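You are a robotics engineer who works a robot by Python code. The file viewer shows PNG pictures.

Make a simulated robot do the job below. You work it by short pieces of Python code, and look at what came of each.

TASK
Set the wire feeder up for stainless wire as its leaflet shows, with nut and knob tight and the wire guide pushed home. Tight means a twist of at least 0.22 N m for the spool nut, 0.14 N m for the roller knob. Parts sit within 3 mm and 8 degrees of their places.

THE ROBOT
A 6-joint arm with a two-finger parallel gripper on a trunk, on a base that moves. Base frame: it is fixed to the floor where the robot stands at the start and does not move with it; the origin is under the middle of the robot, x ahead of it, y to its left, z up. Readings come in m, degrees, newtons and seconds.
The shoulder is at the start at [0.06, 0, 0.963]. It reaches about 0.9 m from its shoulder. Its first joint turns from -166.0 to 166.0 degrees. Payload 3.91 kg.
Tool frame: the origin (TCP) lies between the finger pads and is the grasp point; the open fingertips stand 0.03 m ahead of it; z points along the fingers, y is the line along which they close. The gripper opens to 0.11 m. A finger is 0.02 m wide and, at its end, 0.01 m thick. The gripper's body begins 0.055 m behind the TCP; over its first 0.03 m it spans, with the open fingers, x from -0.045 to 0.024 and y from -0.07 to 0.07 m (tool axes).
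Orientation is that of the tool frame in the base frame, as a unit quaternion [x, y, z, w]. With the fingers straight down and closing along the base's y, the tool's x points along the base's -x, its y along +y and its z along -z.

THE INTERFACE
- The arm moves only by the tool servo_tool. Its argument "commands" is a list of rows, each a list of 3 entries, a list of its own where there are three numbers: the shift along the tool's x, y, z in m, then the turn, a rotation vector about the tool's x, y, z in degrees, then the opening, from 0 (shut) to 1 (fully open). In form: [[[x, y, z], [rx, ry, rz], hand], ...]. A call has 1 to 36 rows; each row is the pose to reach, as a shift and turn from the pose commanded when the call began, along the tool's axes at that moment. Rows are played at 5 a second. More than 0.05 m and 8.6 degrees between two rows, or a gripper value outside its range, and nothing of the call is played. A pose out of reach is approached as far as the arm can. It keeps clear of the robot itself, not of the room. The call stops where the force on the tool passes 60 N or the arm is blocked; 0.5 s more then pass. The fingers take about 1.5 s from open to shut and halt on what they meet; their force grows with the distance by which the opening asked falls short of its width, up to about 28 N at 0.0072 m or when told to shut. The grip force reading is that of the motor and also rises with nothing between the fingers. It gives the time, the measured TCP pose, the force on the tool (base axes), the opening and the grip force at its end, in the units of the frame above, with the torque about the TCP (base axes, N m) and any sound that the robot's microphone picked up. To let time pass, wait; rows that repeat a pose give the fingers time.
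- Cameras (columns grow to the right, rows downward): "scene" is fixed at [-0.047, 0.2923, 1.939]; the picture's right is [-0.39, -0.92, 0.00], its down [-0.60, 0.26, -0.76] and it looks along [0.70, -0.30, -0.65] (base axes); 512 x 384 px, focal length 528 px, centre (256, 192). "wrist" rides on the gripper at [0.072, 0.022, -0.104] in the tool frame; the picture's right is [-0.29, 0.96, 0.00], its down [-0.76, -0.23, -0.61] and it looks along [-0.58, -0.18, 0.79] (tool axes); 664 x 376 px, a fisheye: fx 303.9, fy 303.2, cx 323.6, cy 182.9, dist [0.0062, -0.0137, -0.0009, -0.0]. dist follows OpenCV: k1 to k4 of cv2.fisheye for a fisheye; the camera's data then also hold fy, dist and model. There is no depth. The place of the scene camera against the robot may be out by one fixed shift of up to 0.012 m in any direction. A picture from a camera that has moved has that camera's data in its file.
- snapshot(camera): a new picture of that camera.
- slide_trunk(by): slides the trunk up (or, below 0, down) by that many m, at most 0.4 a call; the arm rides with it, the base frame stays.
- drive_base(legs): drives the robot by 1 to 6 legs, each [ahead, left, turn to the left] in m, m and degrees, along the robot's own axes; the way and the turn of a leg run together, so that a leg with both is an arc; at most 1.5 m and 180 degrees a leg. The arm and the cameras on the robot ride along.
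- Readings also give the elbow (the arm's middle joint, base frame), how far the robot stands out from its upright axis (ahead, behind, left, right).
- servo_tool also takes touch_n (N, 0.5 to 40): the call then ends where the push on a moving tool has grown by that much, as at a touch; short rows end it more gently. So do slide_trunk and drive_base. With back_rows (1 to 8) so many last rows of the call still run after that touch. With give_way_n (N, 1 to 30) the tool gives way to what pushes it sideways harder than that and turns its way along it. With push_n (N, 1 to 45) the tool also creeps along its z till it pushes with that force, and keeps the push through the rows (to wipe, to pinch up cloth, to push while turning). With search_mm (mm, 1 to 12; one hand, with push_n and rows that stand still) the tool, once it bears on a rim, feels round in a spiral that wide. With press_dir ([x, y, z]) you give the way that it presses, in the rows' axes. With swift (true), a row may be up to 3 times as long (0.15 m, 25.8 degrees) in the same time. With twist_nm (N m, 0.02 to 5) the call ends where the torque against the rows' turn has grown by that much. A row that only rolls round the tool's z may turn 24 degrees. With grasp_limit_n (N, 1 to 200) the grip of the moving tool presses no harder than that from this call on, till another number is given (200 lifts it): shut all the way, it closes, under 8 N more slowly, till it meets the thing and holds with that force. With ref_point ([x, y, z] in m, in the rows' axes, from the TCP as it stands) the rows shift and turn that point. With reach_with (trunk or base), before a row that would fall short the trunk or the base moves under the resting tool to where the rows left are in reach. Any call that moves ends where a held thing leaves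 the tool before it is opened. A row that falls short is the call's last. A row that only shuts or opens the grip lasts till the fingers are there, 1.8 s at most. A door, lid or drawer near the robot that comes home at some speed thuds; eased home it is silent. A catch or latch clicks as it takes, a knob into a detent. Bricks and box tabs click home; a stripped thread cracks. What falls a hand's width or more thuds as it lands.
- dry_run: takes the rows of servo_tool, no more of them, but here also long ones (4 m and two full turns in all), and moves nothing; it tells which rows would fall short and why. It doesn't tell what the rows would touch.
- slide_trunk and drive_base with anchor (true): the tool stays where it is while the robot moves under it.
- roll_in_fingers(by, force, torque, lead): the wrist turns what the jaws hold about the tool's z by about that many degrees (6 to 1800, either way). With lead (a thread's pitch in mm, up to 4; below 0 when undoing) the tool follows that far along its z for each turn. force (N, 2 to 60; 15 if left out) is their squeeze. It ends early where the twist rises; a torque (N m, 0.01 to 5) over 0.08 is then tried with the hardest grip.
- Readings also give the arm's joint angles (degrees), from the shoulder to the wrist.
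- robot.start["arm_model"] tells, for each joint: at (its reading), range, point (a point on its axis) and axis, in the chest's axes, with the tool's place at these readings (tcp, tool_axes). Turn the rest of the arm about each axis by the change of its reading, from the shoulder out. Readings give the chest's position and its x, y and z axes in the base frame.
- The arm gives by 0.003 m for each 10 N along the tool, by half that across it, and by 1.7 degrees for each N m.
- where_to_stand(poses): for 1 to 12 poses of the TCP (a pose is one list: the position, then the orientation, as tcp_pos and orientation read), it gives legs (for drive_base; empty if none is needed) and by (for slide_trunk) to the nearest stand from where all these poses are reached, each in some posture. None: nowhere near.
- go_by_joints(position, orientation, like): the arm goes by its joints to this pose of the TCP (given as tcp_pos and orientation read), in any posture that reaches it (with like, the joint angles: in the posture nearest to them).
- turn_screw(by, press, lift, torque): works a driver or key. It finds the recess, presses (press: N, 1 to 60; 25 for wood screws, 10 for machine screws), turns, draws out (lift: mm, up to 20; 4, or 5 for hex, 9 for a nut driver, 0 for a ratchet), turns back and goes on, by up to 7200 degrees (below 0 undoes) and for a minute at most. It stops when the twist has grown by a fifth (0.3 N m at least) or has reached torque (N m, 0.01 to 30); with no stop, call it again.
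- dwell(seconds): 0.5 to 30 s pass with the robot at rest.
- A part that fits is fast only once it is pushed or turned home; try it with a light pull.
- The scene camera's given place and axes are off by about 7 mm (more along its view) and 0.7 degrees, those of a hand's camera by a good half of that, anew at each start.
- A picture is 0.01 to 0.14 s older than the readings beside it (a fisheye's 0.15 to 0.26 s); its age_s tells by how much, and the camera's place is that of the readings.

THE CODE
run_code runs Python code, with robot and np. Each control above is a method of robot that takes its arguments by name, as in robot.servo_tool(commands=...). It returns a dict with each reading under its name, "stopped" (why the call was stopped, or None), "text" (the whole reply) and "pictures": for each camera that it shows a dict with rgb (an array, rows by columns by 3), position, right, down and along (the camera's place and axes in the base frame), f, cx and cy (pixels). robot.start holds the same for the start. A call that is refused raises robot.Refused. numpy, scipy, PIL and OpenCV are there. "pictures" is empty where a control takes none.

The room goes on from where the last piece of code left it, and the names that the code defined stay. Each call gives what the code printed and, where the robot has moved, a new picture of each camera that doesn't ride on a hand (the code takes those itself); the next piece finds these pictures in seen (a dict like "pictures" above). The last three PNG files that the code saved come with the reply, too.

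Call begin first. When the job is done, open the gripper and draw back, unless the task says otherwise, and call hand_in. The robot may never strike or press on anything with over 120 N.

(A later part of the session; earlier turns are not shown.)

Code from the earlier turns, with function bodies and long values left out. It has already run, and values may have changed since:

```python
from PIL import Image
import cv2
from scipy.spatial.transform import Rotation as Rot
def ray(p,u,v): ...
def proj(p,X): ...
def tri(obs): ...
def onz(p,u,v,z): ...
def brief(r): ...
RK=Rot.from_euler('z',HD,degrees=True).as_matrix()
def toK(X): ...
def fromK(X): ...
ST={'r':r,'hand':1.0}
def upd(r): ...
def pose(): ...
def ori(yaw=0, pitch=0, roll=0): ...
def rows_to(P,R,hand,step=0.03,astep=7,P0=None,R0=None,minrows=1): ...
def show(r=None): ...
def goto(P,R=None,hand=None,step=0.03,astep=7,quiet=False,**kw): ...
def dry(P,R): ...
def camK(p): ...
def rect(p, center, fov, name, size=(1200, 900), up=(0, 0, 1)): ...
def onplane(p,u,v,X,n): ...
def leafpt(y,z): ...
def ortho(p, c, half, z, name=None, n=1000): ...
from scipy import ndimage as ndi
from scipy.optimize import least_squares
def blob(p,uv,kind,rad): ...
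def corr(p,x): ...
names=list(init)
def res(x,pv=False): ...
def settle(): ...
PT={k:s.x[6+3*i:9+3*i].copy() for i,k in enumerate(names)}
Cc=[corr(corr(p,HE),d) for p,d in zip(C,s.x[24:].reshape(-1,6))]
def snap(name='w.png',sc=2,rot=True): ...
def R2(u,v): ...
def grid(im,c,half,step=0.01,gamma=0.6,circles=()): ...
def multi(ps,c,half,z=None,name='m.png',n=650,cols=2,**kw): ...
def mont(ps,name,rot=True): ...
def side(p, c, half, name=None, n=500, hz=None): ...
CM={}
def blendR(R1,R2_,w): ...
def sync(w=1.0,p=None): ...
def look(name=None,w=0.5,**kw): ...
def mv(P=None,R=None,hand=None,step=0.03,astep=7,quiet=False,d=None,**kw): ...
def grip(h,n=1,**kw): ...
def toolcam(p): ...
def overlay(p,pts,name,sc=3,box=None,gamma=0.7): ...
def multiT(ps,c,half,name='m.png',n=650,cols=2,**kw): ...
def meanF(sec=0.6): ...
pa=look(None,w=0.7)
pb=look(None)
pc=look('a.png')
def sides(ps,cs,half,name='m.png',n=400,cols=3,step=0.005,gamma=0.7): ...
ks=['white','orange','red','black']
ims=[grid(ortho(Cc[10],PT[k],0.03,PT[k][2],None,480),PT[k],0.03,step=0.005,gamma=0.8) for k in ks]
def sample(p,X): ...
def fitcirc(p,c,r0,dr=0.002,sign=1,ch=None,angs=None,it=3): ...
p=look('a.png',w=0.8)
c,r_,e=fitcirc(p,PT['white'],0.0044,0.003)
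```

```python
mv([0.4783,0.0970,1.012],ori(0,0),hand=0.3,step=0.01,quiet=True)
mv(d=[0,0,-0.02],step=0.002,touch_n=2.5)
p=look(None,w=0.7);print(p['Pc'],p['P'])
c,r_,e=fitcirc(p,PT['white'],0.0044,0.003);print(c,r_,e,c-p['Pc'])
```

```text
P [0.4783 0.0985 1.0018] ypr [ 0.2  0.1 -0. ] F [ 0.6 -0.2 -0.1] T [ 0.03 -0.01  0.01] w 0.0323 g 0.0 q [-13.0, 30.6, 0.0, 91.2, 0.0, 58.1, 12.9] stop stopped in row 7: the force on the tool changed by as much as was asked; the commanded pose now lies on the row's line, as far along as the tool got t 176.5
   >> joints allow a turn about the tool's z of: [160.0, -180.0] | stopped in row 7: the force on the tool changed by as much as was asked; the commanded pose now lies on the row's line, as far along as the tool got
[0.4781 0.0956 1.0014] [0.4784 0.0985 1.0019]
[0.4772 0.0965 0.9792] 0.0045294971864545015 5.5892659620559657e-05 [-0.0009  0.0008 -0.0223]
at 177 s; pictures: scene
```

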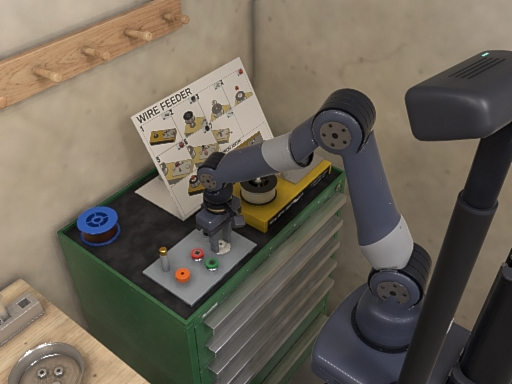

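```python
def uncorr(p,x):
    B2=np.stack([p['right'],p['down'],p['along']],1);B=B2@Rot.from_rotvec(x[3:6]).as_matrix().T
    q=dict(p);q['position']=p['position']-B@x[:3];q['right'],q['down'],q['along']=B.T;return q
pw_touch=p
mv(d=[0,0,0.02],step=0.01,quiet=True)
extra=[pw_touch,look(None,w=0.3)]
mv(R=ori(90,0),astep=8,quiet=True);extra.append(look(None,w=0.3))
mv(R=ori(175,0),astep=8,quiet=True);extra.append(look(None,w=0.3))
mv(R=ori(80,0),astep=8,quiet=True);mv(R=ori(-90,0),astep=8,quiet=True);extra.append(look(None,w=0.3))
mv(R=ori(0,0),astep=8,quiet=True);extra.append(look(None,w=0.3))
im=Image.new('RGB',(664*2,376*3))
for i,p in enumerate(extra):
    a=p['rgb'].copy()
    for k in names: cv2.circle(a,tuple(np.round(proj(p,PT[k])).astype(int)),1,(255,255,0),-1)
    im.paste(Image.fromarray(a),((i%2)*664,(i//2)*376))
    for z in (0.9792,0.9812):
        c,r_,e=fitcirc(p,np.r_[PT['white'][:2],z],0.0045,0.003);print(i,z,c,r_,c-p['Pc'],p['P'])
im.save('m.png')
```

```text
0 0.9792 [0.4772 0.0965 0.9792] 0.004532280507214564 [-0.0009  0.0008 -0.0222] [0.4784 0.0985 1.0019]
0 0.9812 [0.476  0.0968 0.9812] 0.004452289249550105 [-0.0021  0.0012 -0.0202] [0.4784 0.0985 1.0019]
1 0.9792 [0.4797 0.0972 0.9792] 0.004571609451576204 [-0.0001  0.0005 -0.0429] [0.4784 0.0981 1.0221]
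1 0.9812 [0.4787 0.0975 0.9812] 0.004501737585360507 [-0.0011  0.0008 -0.0409] [0.4784 0.0981 1.0221]
2 0.9792 [0.478  0.097  0.9792] 0.004505147640672522 [-0.0011  0.0015 -0.0422] [0.4786 0.0983 1.0223]
2 0.9812 [0.4777 0.096  0.9812] 0.0044534424798815635 [-0.0013  0.0004 -0.0402] [0.4786 0.0983 1.0223]
3 0.9792 [0.4774 0.0968 0.9792] 0.004446083499544612 [-0.0021  0.0012 -0.0418] [0.4787 0.0984 1.0221]
3 0.9812 [0.4784 0.0964 0.9812] 0.004380202792253166 [-0.0011  0.0008 -0.0398] [0.4787 0.0984 1.0221]
4 0.9792 [0.4776 0.0971 0.9792] 0.004475637002239916 [-0.0016  0.0002 -0.0423] [0.4784 0.0983 1.0228]
4 0.9812 [0.4779 0.0981 0.9812] 0.004409588666607705 [-0.0013  0.0012 -0.0403] [0.4784 0.0983 1.0228]
5 0.9792 [0.4774 0.0979 0.9792] 0.004542026716454525 [-0.0009  0.0003 -0.0419] [0.4785 0.0985 1.0226]
5 0.9812 [0.4765 0.0982 0.9812] 0.004468189577202289 [-0.0018  0.0006 -0.0399] [0.4785 0.0985 1.0226]
at 196 s; pictures: scene, m.png
```

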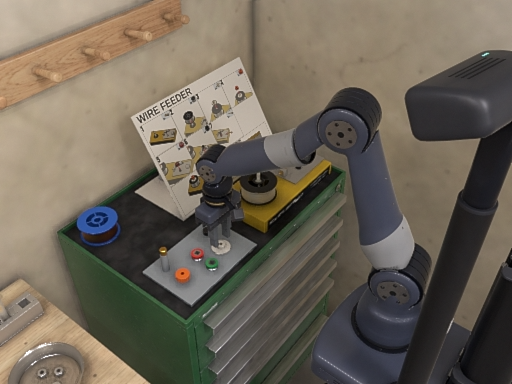

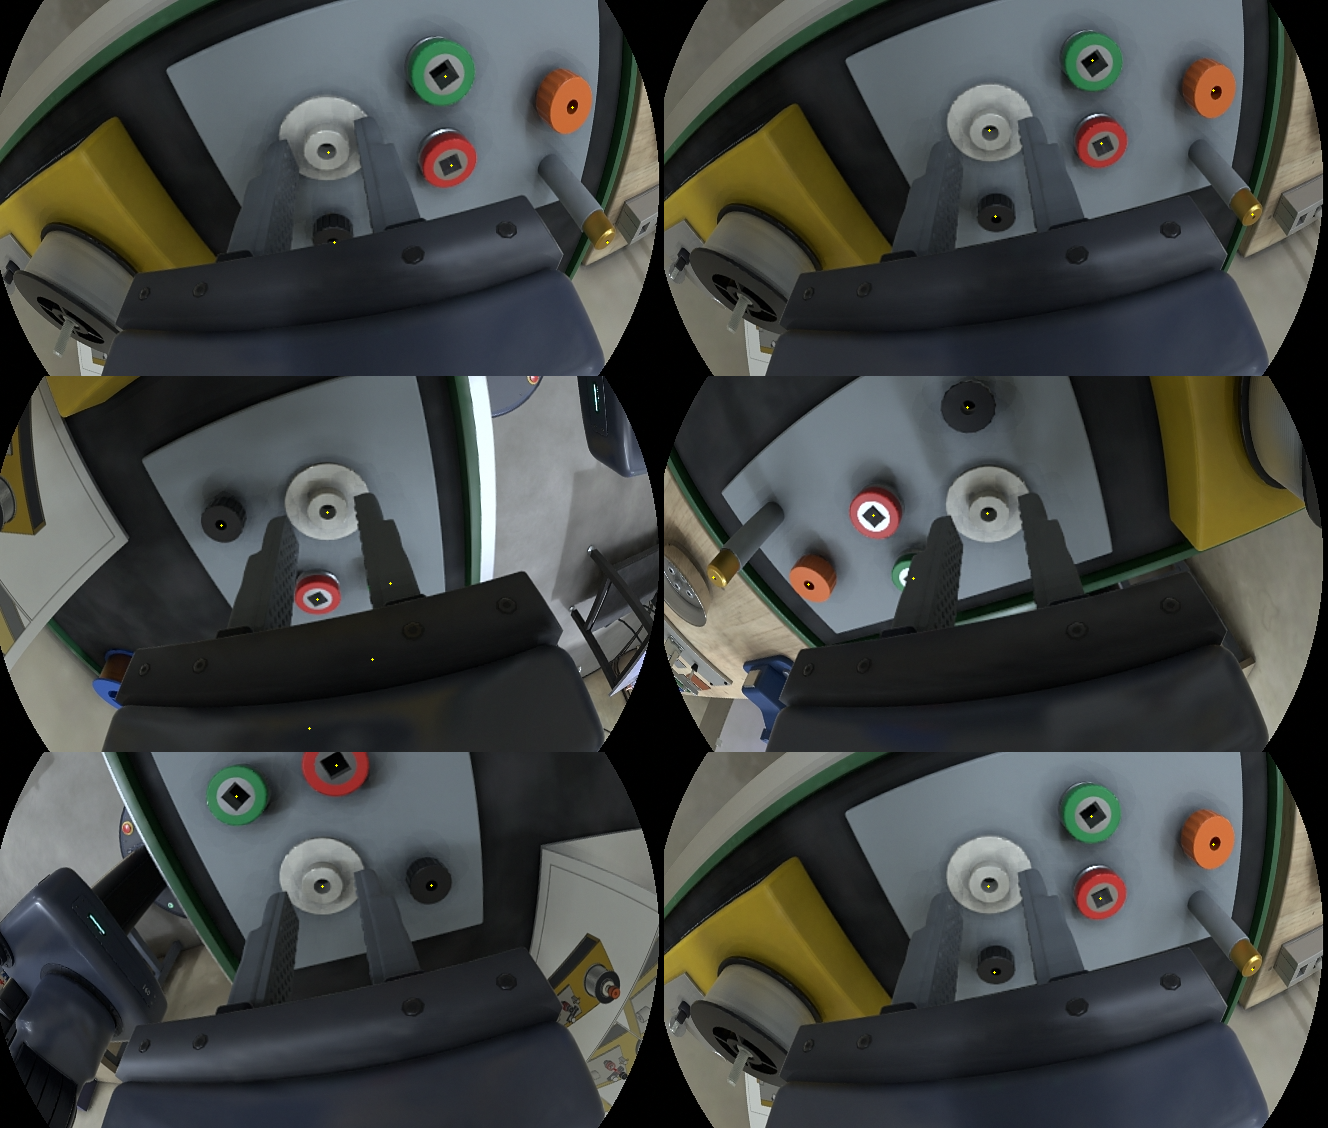

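```python
mv(d=[-0.0014,0.0008,0],R=ori(0,0),quiet=True)
mv(d=[0,0,-0.0192],step=0.004,touch_n=3)
grip(0.0,grasp_limit_n=20)
p0=look(None,w=0.3)
mv(d=[0,0,0.03],step=0.01,quiet=True)
p=look('a.png',w=0.3);show()
for q in (p0,p):
    for z in (0.020,0.021): print(fitcirc(toolcam(q),[0,0,z],0.0045,0.003))
```

```text
P [0.4769 0.0983 1.0016] ypr [-0.3 -0.2  0.2] F [-0.  -0.7 -0.5] T [-0.02  0.   -0.03] w 0.0323 g 0.0 q [-13.1, 30.5, 0.0, 91.3, 0.2, 58.3, 13.2] stop None t 198.0
   >> joints allow a turn about the tool's z of: [160.0, -180.0]
P [0.4769 0.0984 1.0032] ypr [-0.3 -0.2  0.1] F [-0.4  0.   0.4] T [-0.    0.01 -0.01] w 0.021 g 18.3 q [-13.2, 30.7, 0.0, 91.1, 0.1, 58.4, 13.3] stop None t 198.8
   >> mean force: [0.27, 0.19, 0.72] | joints allow a turn about the tool's z of: [160.0, -180.0]
P [0.4776 0.0997 1.0328] ypr [-0.3 -0.2  0.1] F [0.1 0.2 0.6] T [-0.02 -0.01 -0.02] w 0.021 g 17.7 q [-13.2, 27.9, 0.0, 89.2, 0.1, 63.2, 13.3] stop None t 201.1
   >> mean force: [-0.25, 0.11, -0.23]
(array([0.001, 0.   , 0.02 ]), np.float64(0.00447141281131066), np.float64(7.724114417253895e-05))
(array([ 0.0004, -0.0002,  0.021 ]), np.float64(0.004525269559674747), np.float64(7.646410520846395e-05))
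(array([0.001, 0.   , 0.02 ]), np.float64(0.004467643738589356), np.float64(7.41368493187189e-05))
(array([ 0.0004, -0.0002,  0.021 ]), np.float64(0.0045023923797522835), np.float64(0.0001018370711910882))
at 201 s; pictures: scene, a.png
```

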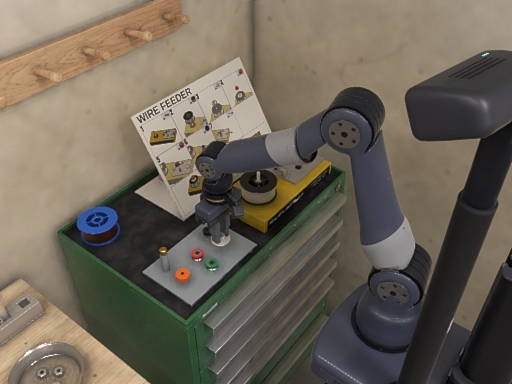

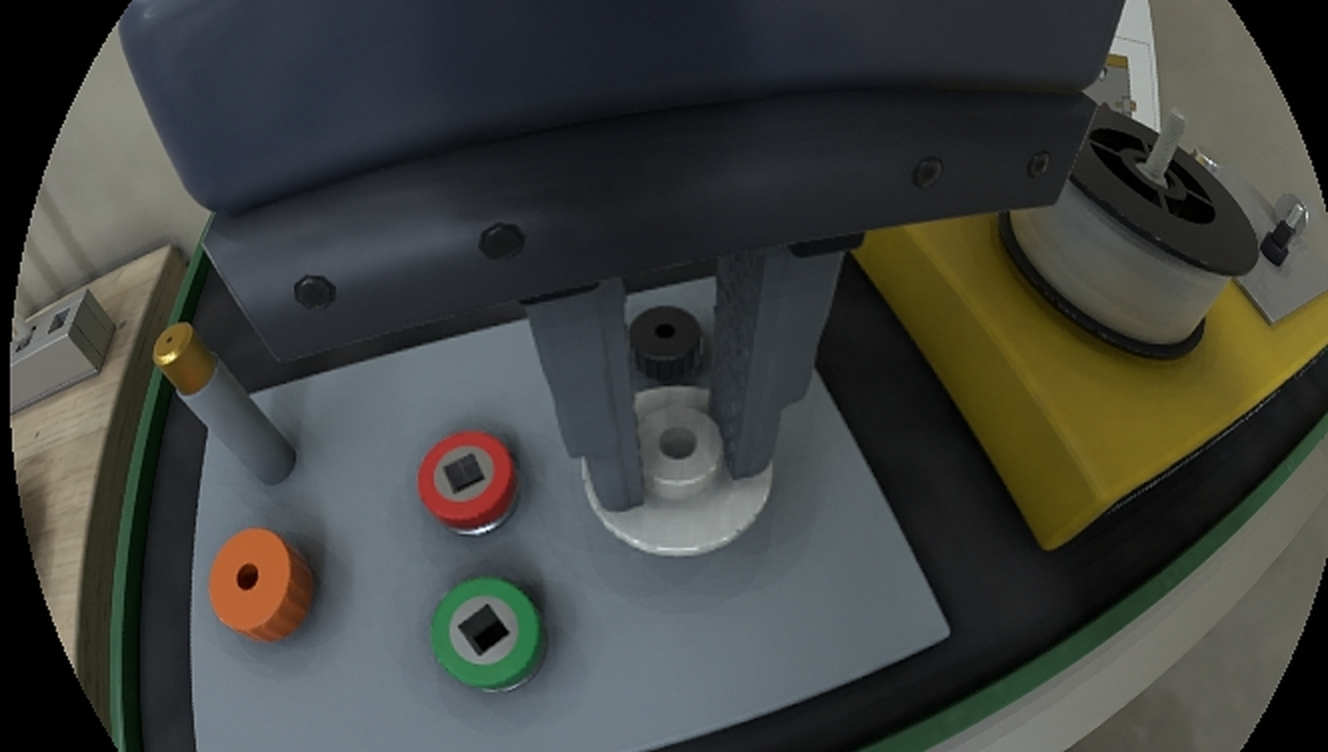

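```python
mv([0.478,0.097,1.145],quiet=True)
mv([0.5045,-0.086,1.145],ori(0,0),quiet=True)
mv([0.5045,-0.086,1.125],step=0.01,quiet=True)
Q=[]
for yaw in (90,-90,0):
    if yaw==-90: mv(R=ori(0,0),astep=8,quiet=True)
    mv(R=ori(yaw,0),astep=8,quiet=True);p=look(None,w=0);Q.append(p)
    for z in (1.051,1.054):
        c,r_,e=fitcirc(p,[0.5048,-0.0861,z],0.05,0.004,angs=np.r_[np.arange(50,100,3),np.arange(100,260,6),np.arange(260,310,3)]+yaw,ch=(1,0,-0.5));print(yaw,z,c,r_,e,c-p['Pc'])
multi(Q,np.array([0.5048,-0.0861,1.053]),0.06,circles=(0.05,),n=440,cols=3)
```

```text
90 1.051 [ 0.5038 -0.0859  1.051 ] 0.05021961889569649 8.669331709323935e-05 [-0.0007  0.0013 -0.0736]
90 1.054 [ 0.5034 -0.0872  1.054 ] 0.04936512619643508 0.00010992692471216425 [-0.0011 -0.     -0.0706]
-90 1.051 [ 0.5044 -0.0862  1.051 ] 0.04983248520150378 9.18097311847707e-05 [-0.0014  0.0009 -0.0727]
-90 1.054 [ 0.5048 -0.0849  1.054 ] 0.04898599862205222 0.00010826429814336097 [-0.001   0.0023 -0.0697]
0 1.051 [ 0.5049 -0.0873  1.051 ] 0.05060129971572031 8.233646861391386e-05 [-0.0003 -0.0001 -0.0751]
0 1.054 [ 0.5036 -0.0869  1.054 ] 0.04976861765208195 0.000121860131845411 [-0.0016  0.0003 -0.0721]
at 218 s; pictures: scene, m.png
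```

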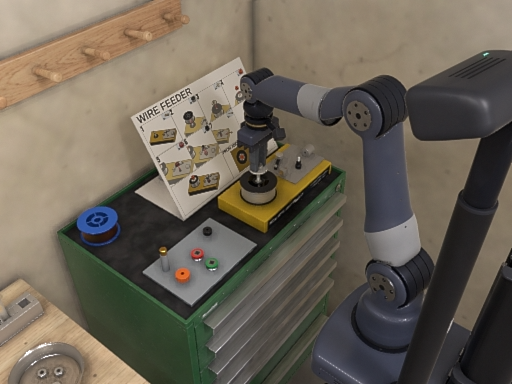

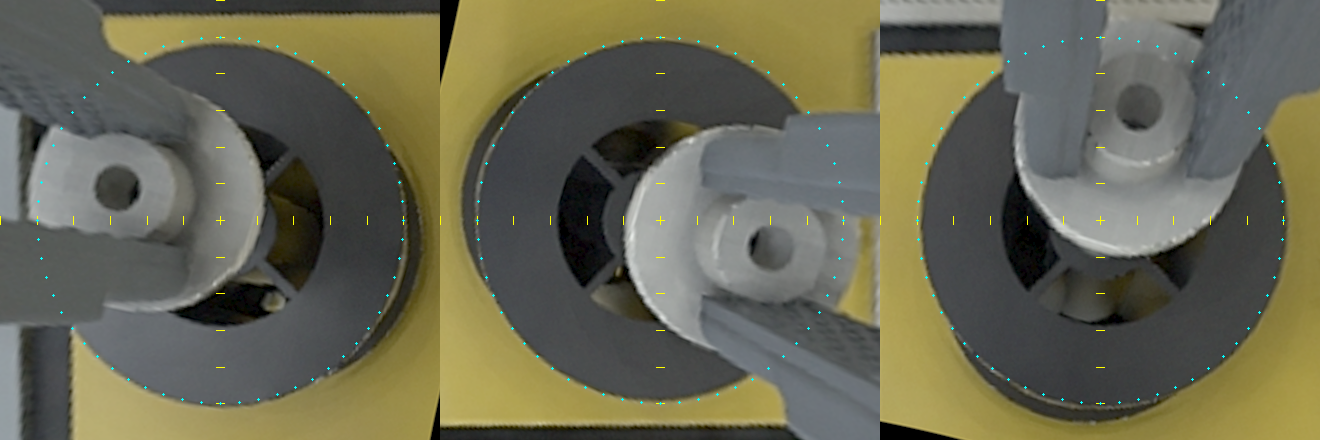

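```python
mv(d=[-0.0006,0.0008,0],quiet=True)
mv(d=[0,0,-0.02],step=0.002,touch_n=3);print(meanF())
if not ST['r']['stopped'] and pose()[0][2]<1.108:
    mv(d=[0,0,-0.025],step=0.002,touch_n=3);print(meanF())
p=look('a.png',w=0);print(p['Pc'],CM['P'])
```

```text
P [ 0.504  -0.0839  1.1061] ypr [-0.   0.1 -0.1] F [-0.2 -0.6 -0.3] T [-0.02 -0.01 -0.01] w 0.021 g 17.6 q [10.8, 26.2, 0.0, 77.9, 0.0, 75.8, -10.8] stop None t 221.1
   >> joints allow a turn about the tool's z of: [180.0, -160.0]
[ 0.375  0.252 -0.05 ]
P [ 0.5033 -0.0855  1.0884] ypr [-0.   0.1 -0.1] F [ 0.6 -0.2  1.4] T [ 0.   -0.01 -0.03] w 0.021 g 17.6 q [10.9, 27.1, 0.0, 79.7, 0.0, 73.0, -10.9] stop stopped in row 12: the force on the tool changed by as much as was asked; the commanded pose now lies on the row's line, as far along as the tool got t 224.5
   >> joints allow a turn about the tool's z of: [180.0, -160.0] | stopped in row 12: the force on the tool changed by as much as was asked; the commanded pose now lies on the row's line, as far along as the tool got
[0.3182 0.2941 1.21  ]
[ 0.5042 -0.0862  1.0878] [ 0.5033 -0.0855  1.0884]
at 226 s; pictures: scene, a.png
```

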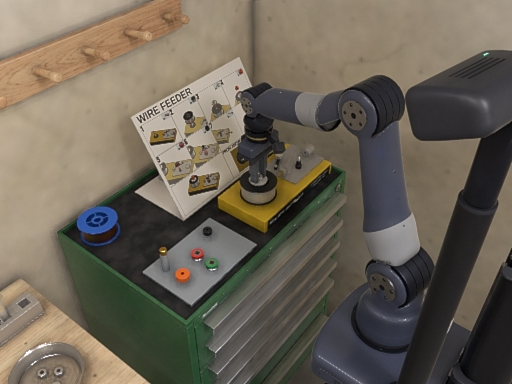

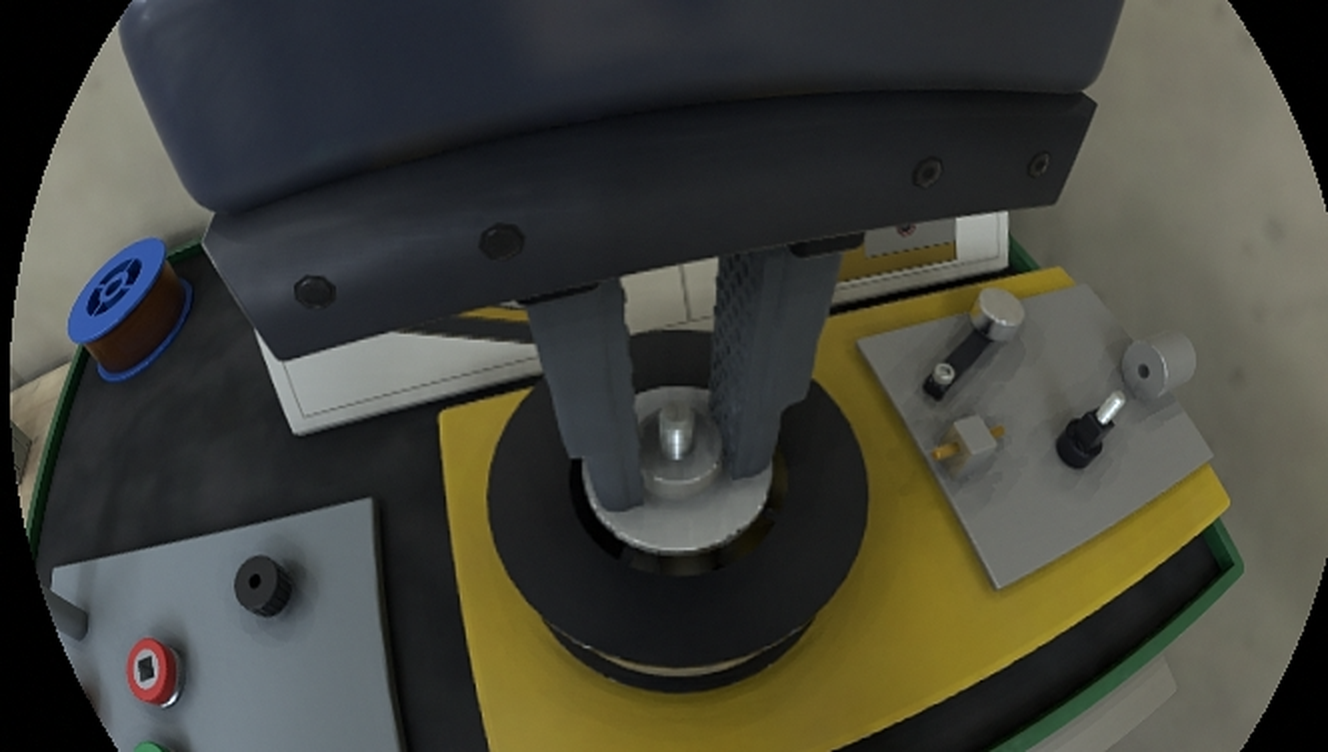

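```python
mv(d=[0,0,-0.001],quiet=True);print(meanF(),pose()[0])
mv(d=[0,0,0.001],quiet=True)
grip(0.45,grasp_limit_n=200)
mv(d=[0,0,0.025],step=0.008,quiet=True);pW=look('b.png',w=0.3)
SPC=CM['P'].copy();print(SPC,pW['Pc'])
mv(d=[0,0,0.03],quiet=True)
mv([0.479,0.2295,1.14],ori(0,0),hand=0.45,quiet=True)
mv([0.479,0.2295,1.03],quiet=True);p=look('a.png',w=0.8);show()
for z in (0.986,0.988):
    c,r_,e=fitcirc(p,[0.4806,0.2295,z],0.0042,0.003,ch=(1,0,0));print(c,r_,e,c-p['Pc'])
    c,r_,e=fitcirc(p,c,0.017,0.002,ch=(1,0,-1),sign=-1,angs=np.arange(-90,90,4));print(c,r_,e,c-p['Pc'])
```

```text
[0.4185 0.7741 0.85  ] [ 0.5033 -0.0856  1.0884]
P [ 0.5026 -0.0842  1.0876] ypr [-0.   0.1 -0.1] F [-0.1  0.  -0.6] T [-0.01  0.02 -0.01] w 0.0502 g 0.1 q [10.9, 27.1, 0.0, 79.9, 0.0, 72.9, -10.9] stop None t 227.6
   >> mean force: [-0.28, 0.02, 0.7] | joints allow a turn about the tool's z of: [180.0, -160.0]
[ 0.5037 -0.0857  1.1131] [ 0.5051 -0.0865  1.1121]
P [0.4774 0.2303 1.0309] ypr [-0.   0.1 -0.1] F [-0.3  0.1  0.5] T [-0.01  0.    0.  ] w 0.0502 g 0.1 q [-28.8, 34.4, 0.0, 79.3, -0.1, 66.2, 28.8] stop None t 234.7
   >> mean force: [-0.48, -0.01, 0.55]
[0.4804 0.2294 0.986 ] 0.004348209365158321 5.487668069602833e-05 [ 0.0025 -0.0004 -0.0449]
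[0.4802 0.2295 0.986 ] 0.016531603453364945 0.00013392369511791222 [ 0.0024 -0.0003 -0.0449]
[0.4794 0.2297 0.988 ] 0.004284708685691541 7.471268003583385e-05 [ 0.0015 -0.0001 -0.0429]
[0.4793 0.2298 0.988 ] 0.016240169078653444 0.00014878269238749117 [ 0.0015 -0.0001 -0.0429]
at 235 s; pictures: scene, b.png, a.png
```

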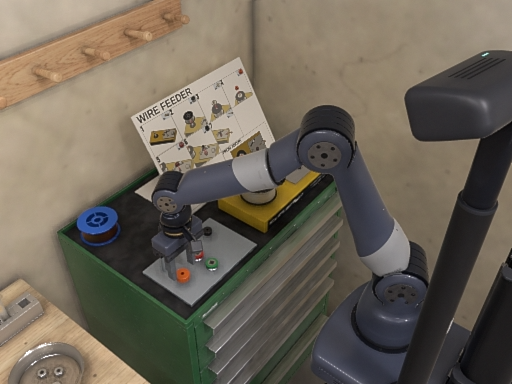

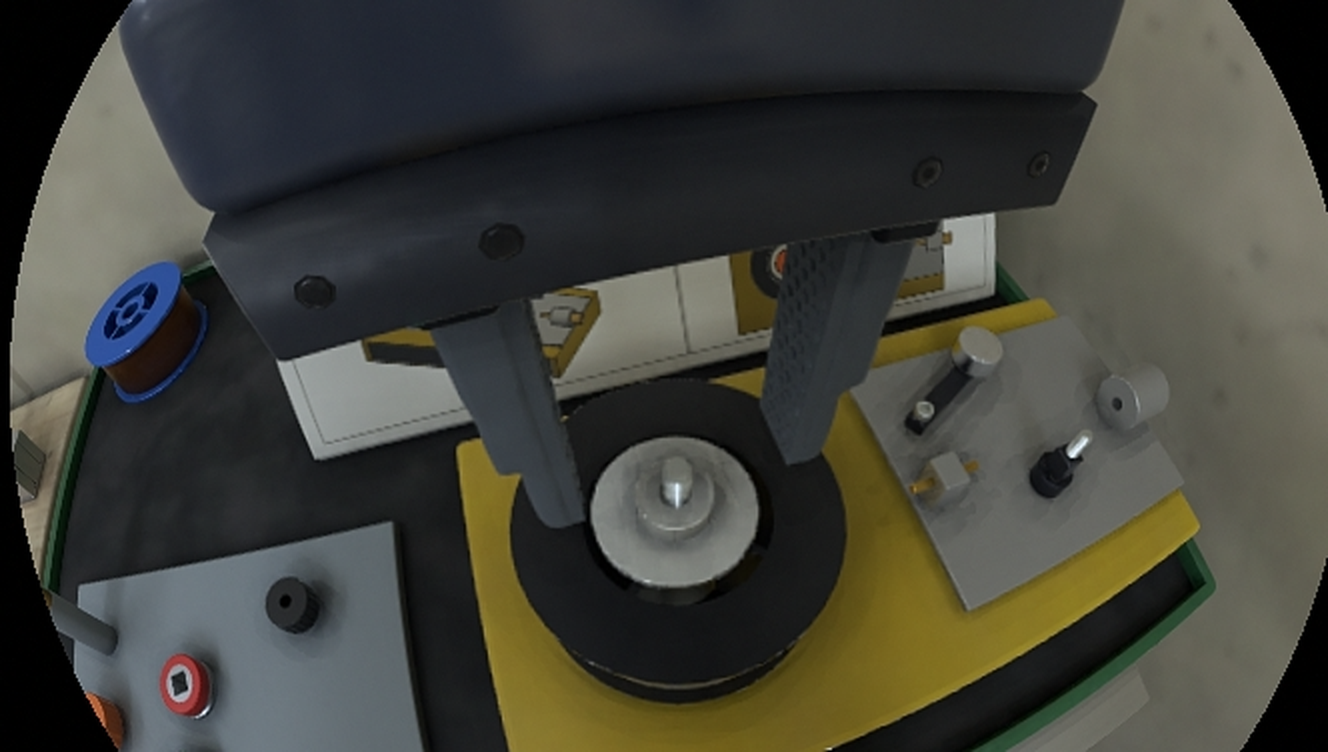

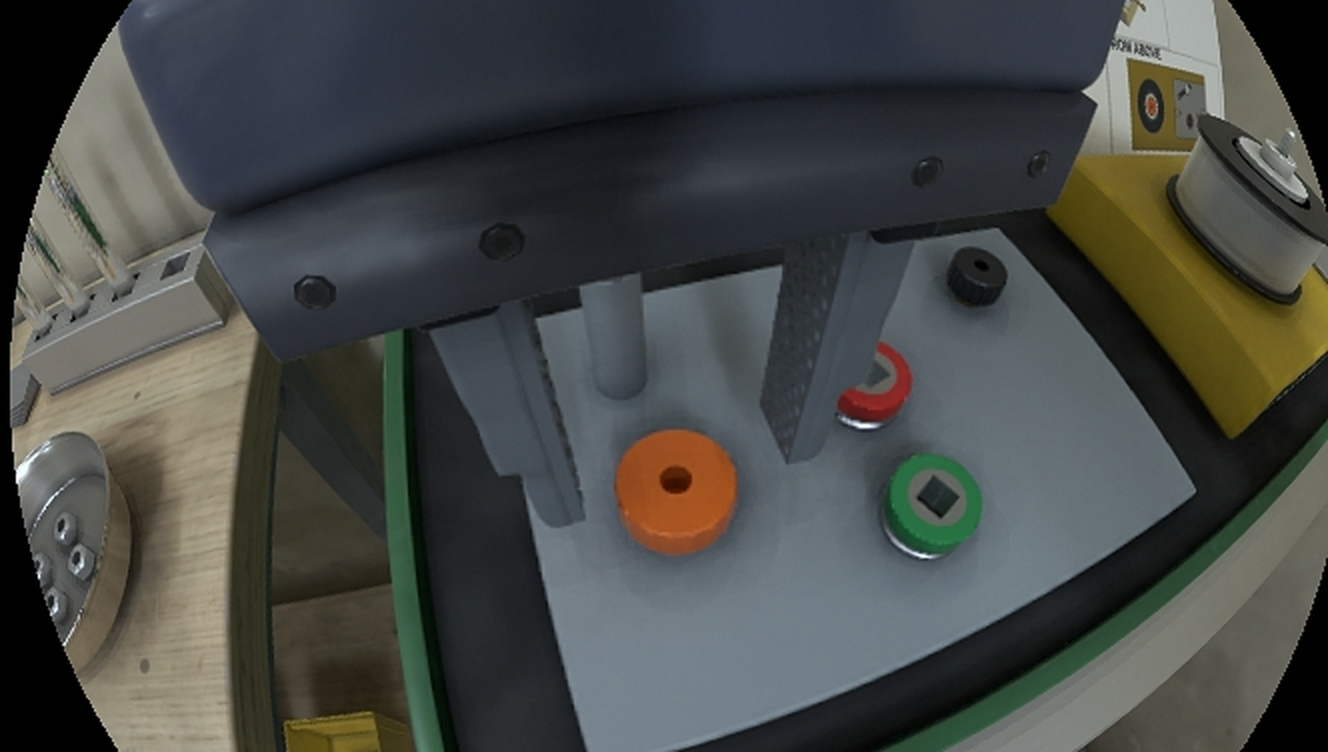

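```python
mv(d=[0.0015,-0.0001,0],R=ori(0,0),quiet=True)
mv(d=[0,0,-0.024],step=0.006,touch_n=3,quiet=True)
mv(d=[0,0,-0.015],step=0.002,touch_n=2.5)
p=look(None,w=0.7);print(p['Pc'],p['P'])
for z in (0.009,0.010,0.011): print(fitcirc(toolcam(p),[0,0,z],0.0043,0.003,ch=(1,0,0)))
```

```text
P [0.4791 0.2314 0.9981] ypr [-0.2  0.1 -0. ] F [-0.  -1.5  2.2] T [ 0.02 -0.01  0.  ] w 0.0499 g 0.1 q [-28.8, 37.3, 0.0, 81.1, 0.0, 61.5, 28.8] stop stopped in row 6: the force on the tool changed by as much as was asked; the commanded pose now lies on the row's line, as far along as the tool got t 238.4
   >> joints allow a turn about the tool's z of: [140.0, -200.0] | stopped in row 6: the force on the tool changed by as much as was asked; the commanded pose now lies on the row's line, as far along as the tool got
[0.4803 0.2303 0.9971] [0.4791 0.2314 0.9981]
(array([ 0.0009, -0.0005,  0.009 ]), np.float64(0.004255241764836431), np.float64(5.101359349340756e-05))
(array([ 0.0002, -0.0006,  0.01  ]), np.float64(0.004287240104371451), np.float64(8.219322498686284e-05))
(array([-0.0004, -0.0009,  0.011 ]), np.float64(0.004338847221087324), np.float64(5.9580849965718084e-05))
at 239 s; pictures: scene
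```

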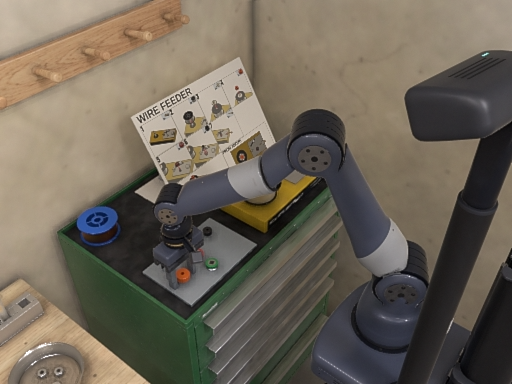

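```python
mv(d=[-0.0002,-0.0005,0.0035],R=ori(0,0),quiet=True)
grip(0.0)
p0=look(None,w=0.3)
mv(d=[0,0,0.02],step=0.007,quiet=True)
mv(d=[-0.01,0,0.05],step=0.02,quiet=True)
p=look('a.png',w=0.3);show()
for q in (p0,p):
    for z in (0.0125,0.0135): print(fitcirc(toolcam(q),[0,0,z],0.0043,0.003,ch=(1,0,0)))
mv([0.47,0.2295,1.145],quiet=True)
mv([0.5037,-0.0857,1.145],ori(0,0),quiet=True)
mv([0.5037,-0.0857,1.122],step=0.01,quiet=True)
p=look('b.png',w=0);print(p['Pc'],p['P'])
def rim(p,yaw,z=1.051):
    c,r_,e=fitcirc(p,[0.5048,-0.0861,z],0.05,0.004,angs=np.r_[np.arange(50,100,3),np.arange(100,260,6),np.arange(260,310,3)]+yaw,ch=(1,0,-0.5));return c,r_,e
def rimT(p,r0=0.0502):
    # rim in the tool frame, depth from its known size
    q=toolcam(p);z=p['Pc'][2]-1.051;c=np.array([0,0,z])
    for i in range(3):
        c,r_,e=fitcirc(q,c,r0,0.004,angs=np.r_[np.arange(-130,-80,3),np.arange(-80,80,6),np.arange(80,130,3)],ch=(1,0,-0.5))
        c=q['position']+(c-q['position'])*r0/r_
    return c,e
for q in Q+[pW,p]: print(rimT(q),q['Pc'][2])
```

```text
P [0.4784 0.2307 1.0021] ypr [ 0.3 -0.1 -0.2] F [-0.1 -0.3 -0.5] T [ 0.02  0.04 -0.01] w 0.0304 g 27.6 q [-28.7, 37.0, 0.0, 80.8, -0.1, 62.3, 28.2] stop None t 240.1
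   >> mean force: [-0.13, 0.33, 0.22] | joints allow a turn about the tool's z of: [140.0, -200.0]
P [0.4702 0.2314 1.0721] ypr [ 0.3 -0.1 -0.2] F [-0.1  0.3  0. ] T [-0.02 -0.04  0.02] w 0.0303 g 27.6 q [-29.3, 30.6, 0.0, 77.5, -0.1, 71.9, 28.8] stop None t 243.4
   >> mean force: [-0.15, -0.51, -0.11]
(array([0.0004, 0.0001, 0.0125]), np.float64(0.004231767921480878), np.float64(6.782935884266667e-05))
(array([-0.0002, -0.0001,  0.0135]), np.float64(0.004270289044519718), np.float64(7.028447238733833e-05))
(array([0.0004, 0.0001, 0.0125]), np.float64(0.004217376378063143), np.float64(6.891865438802538e-05))
(array([-0.0002, -0.0001,  0.0135]), np.float64(0.004258928060699942), np.float64(5.441151865793765e-05))
[ 0.5042 -0.0865  1.1209] [ 0.5034 -0.0856  1.1196]
(array([-0.0015,  0.0009,  0.0735]), np.float64(0.0001299026011050211)) 1.1245844013919468
(array([ 0.0007, -0.0018,  0.0739]), np.float64(0.00011929375773702539)) 1.1236886547935765
(array([0.0012, 0.0002, 0.0738]), np.float64(0.0001289337145887956)) 1.1261244865171849
(array([ 0.0005, -0.    ,  0.0613]), np.float64(0.00014761536194059927)) 1.1120841296138253
(array([-0.0005, -0.0006,  0.069 ]), np.float64(0.00011487937403209525)) 1.1209183012148323
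at 249 s; pictures: scene, a.png, b.png
```

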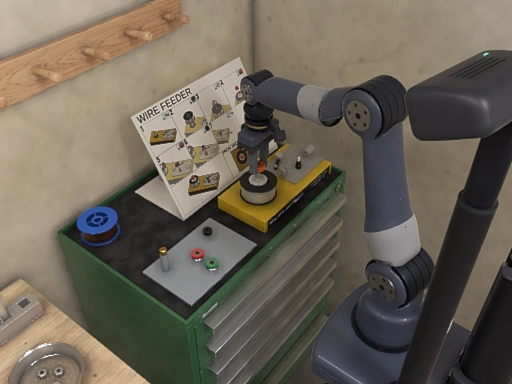

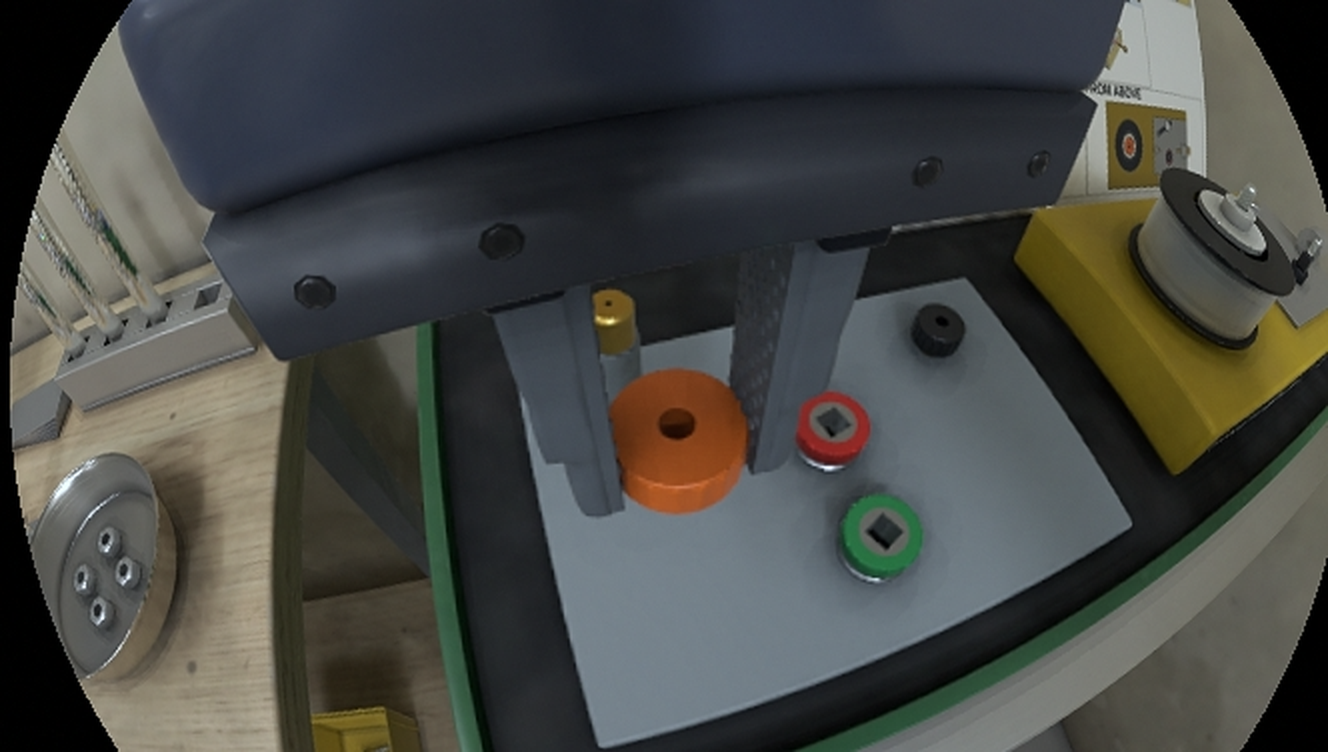

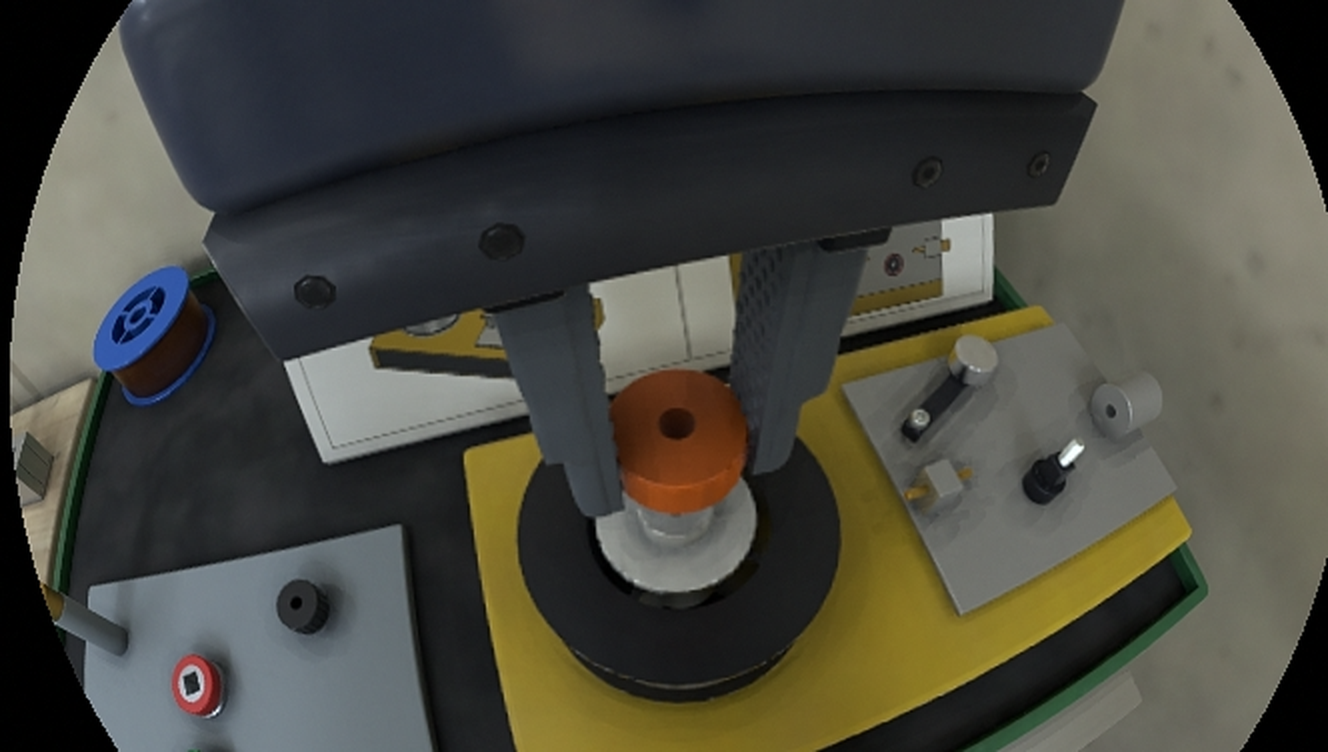

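```python
mv(d=[0.0004,0.0,0],R=ori(0,0),quiet=True)
mv(d=[0,0,-0.018],step=0.0015,touch_n=2.5);print(meanF())
p=look('a.png',w=0);print(p['Pc'],p['P'],rimT(p))
print(fitcirc(toolcam(p),[0,0,0.013],0.0043,0.003,ch=(1,0,0)))
```

```text
P [ 0.5036 -0.0854  1.1132] ypr [ 0.1 -0.2  0.2] F [-1.1 -0.1  0.7] T [-0.01  0.07  0.03] w 0.0303 g 27.9 q [11.0, 26.0, 0.0, 76.8, 0.1, 77.4, -11.3] stop stopped in row 8: the force on the tool changed by as much as was asked; the commanded pose now lies on the row's line, as far along as the tool got t 251.7
   >> joints allow a turn about the tool's z of: [180.0, -160.0] | stopped in row 8: the force on the tool changed by as much as was asked; the commanded pose now lies on the row's line, as far along as the tool got
[-1.2269 -0.1665  0.09  ]
[ 0.5047 -0.085   1.1123] [ 0.5036 -0.0853  1.1132] (array([ 0.0003, -0.0003,  0.0616]), np.float64(0.00012737310212218578))
(array([ 0.0001, -0.    ,  0.013 ]), np.float64(0.00421901088740873), np.float64(7.877975086747991e-05))
at 253 s; pictures: scene, a.png
```

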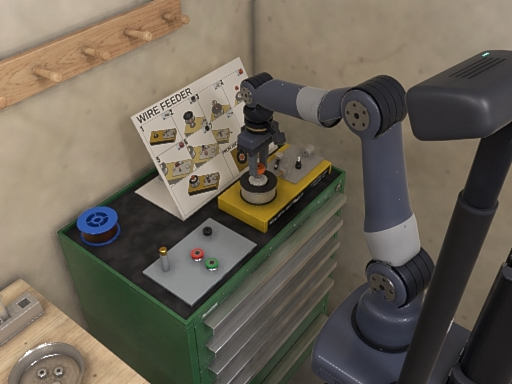

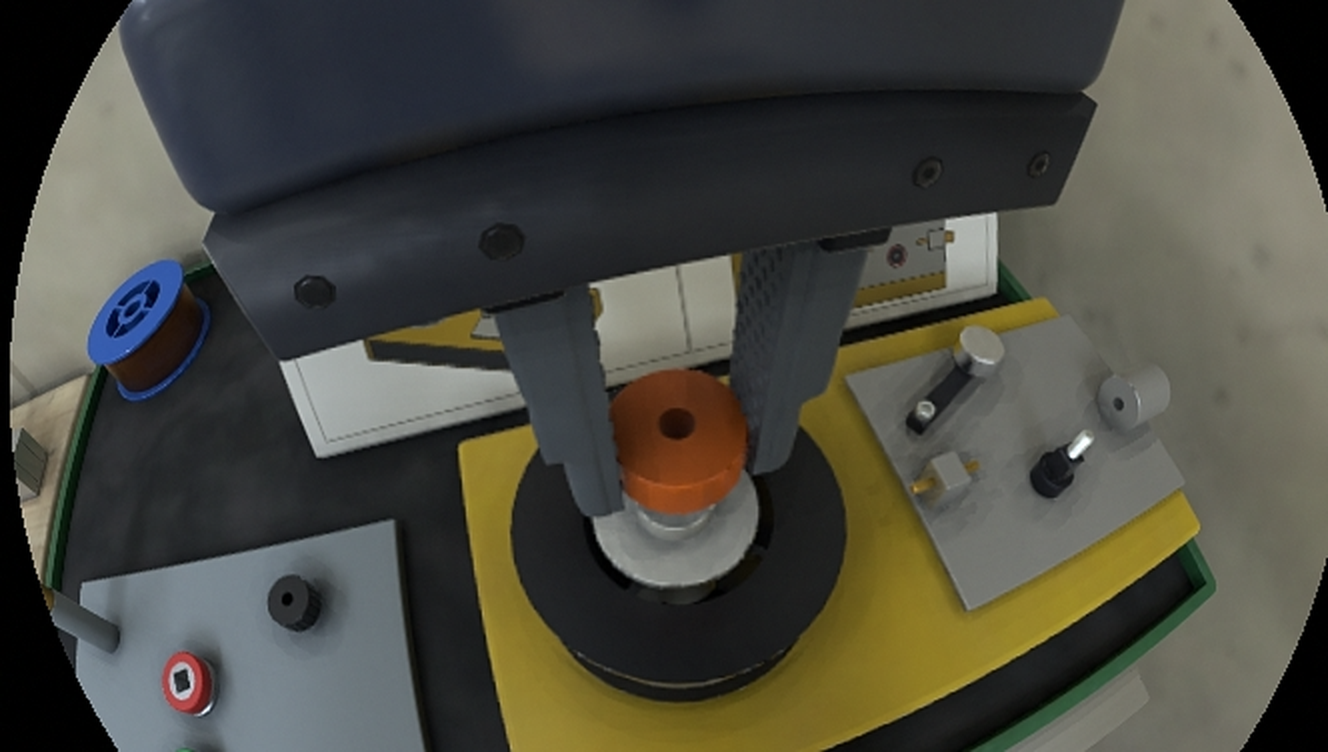

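```python
def follow(n,dz,fmax,gain=0.00018,lim=0.0005,f0=np.zeros(3),ax=2,sgn=-1):
    f=meanF()-f0
    for i in range(n):
        dd=np.clip(f*gain,-lim,lim)*(np.abs(f)>0.6); dd[ax]=sgn*dz if -sgn*f[ax]<fmax else 0
        if not dd.any(): break
        mv(d=dd,quiet=True); f=meanF()-f0; print(pose()[0],CM['P'],np.round(f,1),np.round(np.array(ST['r']['ft_torque'])@RK,2))
    return f
f=follow(7,0.0007,4)
```

```text
[ 0.5036 -0.0853  1.1133] [ 0.5034 -0.0854  1.1125] [-1.2  0.1  0.5] [ 0.02  0.02 -0.02]
[ 0.5049 -0.0851  1.1117] [ 0.5032 -0.0854  1.1118] [-0.9  0.9 -0.3] [ 0.02  0.07 -0.01]
[ 0.5033 -0.0851  1.1122] [ 0.503  -0.0852  1.1111] [-0.1  0.2 -0.3] [-0.01 -0.   -0.04]
[ 0.5021 -0.0849  1.1107] [ 0.503  -0.0852  1.1104] [-0.1 -0.1 -0.2] [ 0.03 -0.03  0.  ]
[ 0.5046 -0.0855  1.1092] [ 0.503  -0.0852  1.1097] [-0.   0.1 -0.3] [-0.02 -0.04  0.01]
[ 0.5021 -0.0848  1.1082] [ 0.503  -0.0852  1.109 ] [-0.1  0.1  0. ] [-0.02  0.01  0.01]
[ 0.5032 -0.0848  1.1074] [ 0.503  -0.0852  1.1083] [0. 0. 0.] [ 0.03 -0.03  0.05]
at 261 s; pictures: scene
```

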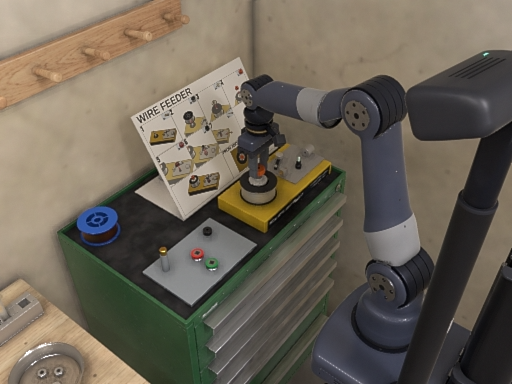

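```python
f=follow(14,0.0007,3.5)
p=look('a.png',w=0);print(p['Pc'],p['P'],rimT(p))
print(fitcirc(toolcam(p),[0,0,0.013],0.0043,0.003,ch=(1,0,0)))
```

```text
[ 0.5037 -0.0846  1.1069] [ 0.503  -0.0852  1.1076] [-1.  -0.3 -0.2] [-0.03  0.01 -0.03]
[ 0.5029 -0.0858  1.1074] [ 0.5029 -0.0852  1.1069] [-0.8  0.1 -0. ] [ 0.01  0.05 -0.04]
[ 0.5028 -0.086   1.1069] [ 0.5027 -0.0852  1.1062] [-0.2  0.8  0. ] [ 0.    0.02 -0.03]
[ 0.5024 -0.0852  1.1059] [ 0.5027 -0.0851  1.1055] [-2.4 -0.6 -1.7] [-0.02  0.08  0.02]
[ 0.5023 -0.0852  1.1059] [ 0.5023 -0.0852  1.1048] [0.2 0.4 1. ] [ 0.01  0.05 -0.03]
[ 0.5023 -0.0852  1.1059] [ 0.5023 -0.0852  1.1041] [0.6 1.  3.9] [-0.01  0.07 -0.04]
[ 0.5023 -0.0852  1.1059] [ 0.5023 -0.085   1.1041] [0.2 1.3 3.6] [0.01 0.05 0.  ]
[ 0.5023 -0.0852  1.1059] [ 0.5023 -0.0848  1.1041] [ 2.1 -0.5  3.6] [ 0.08  0.12 -0.03]
[ 0.5023 -0.0852  1.1059] [ 0.5027 -0.0848  1.1041] [-1.6 -0.2  3.4] [0.07 0.03 0.  ]
[ 0.5023 -0.0852  1.1059] [ 0.5024 -0.0848  1.1034] [-1.3 -0.5  3.7] [ 0.02  0.02 -0.02]
[ 0.5023 -0.0852  1.1059] [ 0.5022 -0.0848  1.1034] [ 1.9 -0.6  3.1] [0.   0.01 0.  ]
[ 0.5023 -0.0852  1.1059] [ 0.5025 -0.0849  1.1027] [ 2.3 -0.9  5.8] [ 0.05 -0.01  0.  ]
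[ 0.5023 -0.0852  1.1059] [ 0.5029 -0.0851  1.1027] [-1.4 -0.7  5.7] [ 0.07  0.07 -0.04]
[ 0.5023 -0.0853  1.1059] [ 0.5026 -0.0852  1.1027] [-0.3  1.   5.8] [ 0.09  0.06 -0.04]
[ 0.5036 -0.0875  1.105 ] [ 0.5023 -0.0853  1.1059] (array([-0.0006, -0.0007,  0.0537]), np.float64(0.00012763908811179447))
(array([0.0002, 0.    , 0.013 ]), np.float64(0.0042410380681558784), np.float64(6.261474431313706e-05))
at 276 s; pictures: scene, a.png
```

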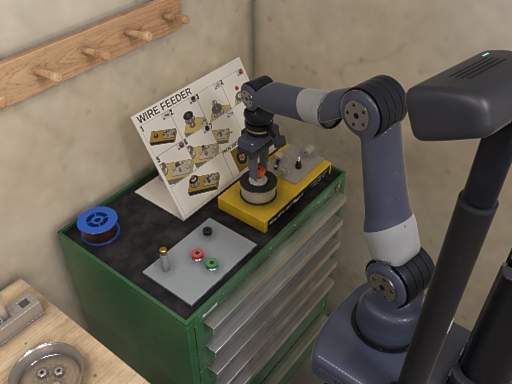

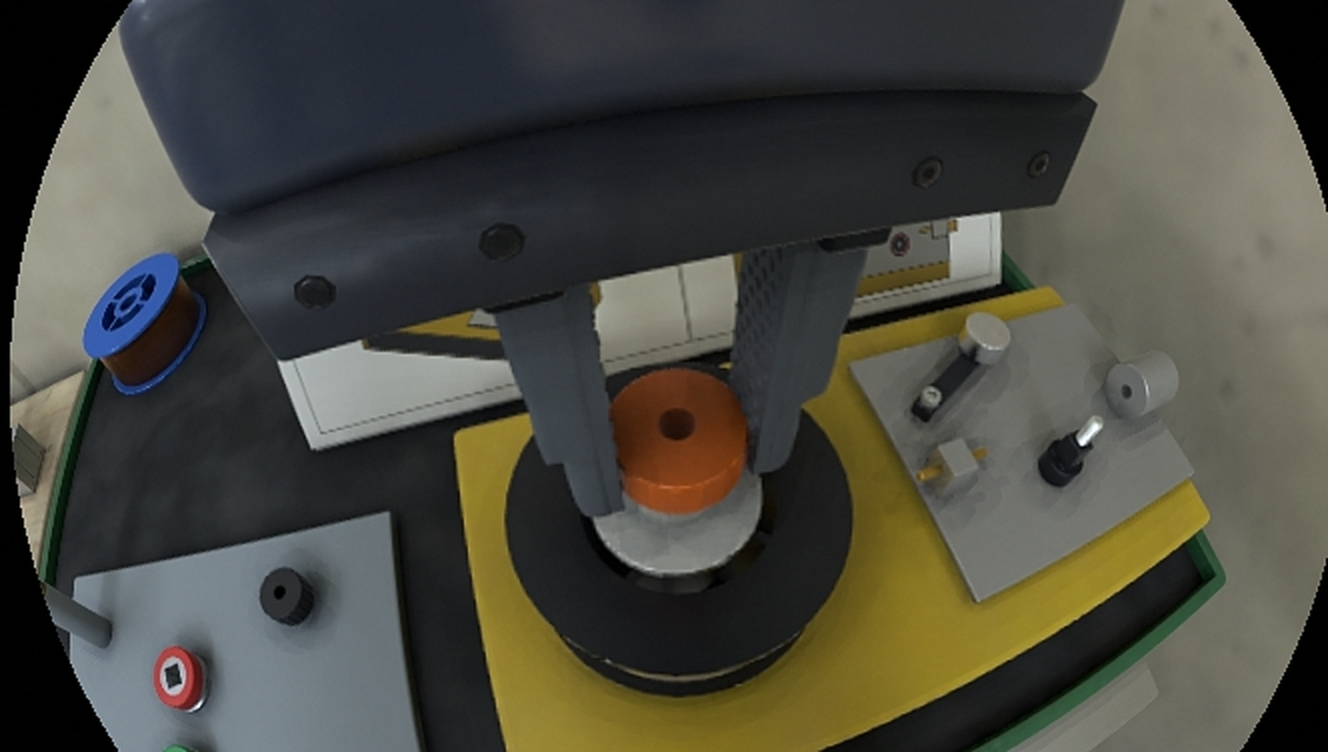

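```python
def turn(deg,per=12,dz=0,hand=None,**kw):
    if hand is None: hand=ST['hand']
    n=int(np.ceil(abs(deg)/per))
    rows=[[[0,0,dz*i/n],[0,0,deg*i/n],float(hand)] for i in range(1,n+1)]
    r=upd(robot.servo_tool(commands=rows,**kw))
    if r['stopped'] or 'push_n' in kw: sync()
    else:
        CM['P']=CM['P']+CM['R']@np.array([0,0,dz]);CM['R']=CM['R']@Rot.from_rotvec([0,0,deg],degrees=True).as_matrix()
    show();return r
r=turn(160,per=10,twist_nm=0.15);print(meanF(),ST['r']['ft_torque'])
p=look(None,w=0);print(p['Pc'],p['P'],rimT(p))
```

```text
P [ 0.5025 -0.0842  1.1051] ypr [-159.7   -0.3   -0. ] F [3.  1.1 4.2] T [ 0.02 -0.16  0.01] w 0.0303 g 28.6 q [11.0, 26.1, 0.0, 78.2, 0.2, 75.4, 148.6] stop None t 279.1
   >> joints allow a turn about the tool's z of: [20.0, -320.0]
[1.9737 0.854  4.85  ] [0.11, -0.23, 0.03]
[ 0.5058 -0.0866  1.1051] [ 0.5025 -0.0842  1.1051] (array([-0.0017, -0.0006,  0.0531]), np.float64(0.00012179457926102949))
at 280 s; pictures: scene
```

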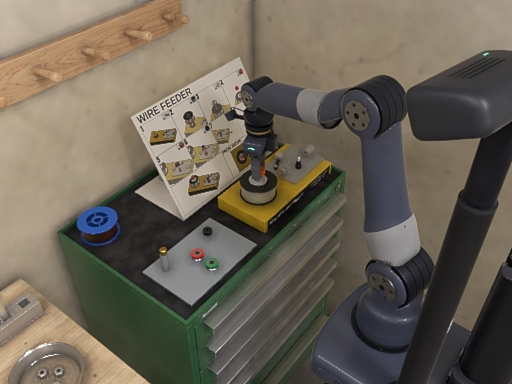

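```python
for i in range(3):
    mv(d=[0.0001,0,0.001],quiet=True);f=meanF();print(pose()[0],f,ST['r']['ft_torque'])
    if f[2]<-2: break
```

```text
[ 0.5026 -0.0843  1.1051] [2.5577 0.9248 3.21  ] [0.06, -0.23, -0.01]
[ 0.5026 -0.0843  1.1051] [ 1.4552 -0.946   1.3   ] [0.1, -0.27, -0.06]
[ 0.5026 -0.0843  1.1051] [-0.7156  0.5688 -1.47  ] [0.14, -0.26, -0.02]
at 283 s; pictures: scene
```

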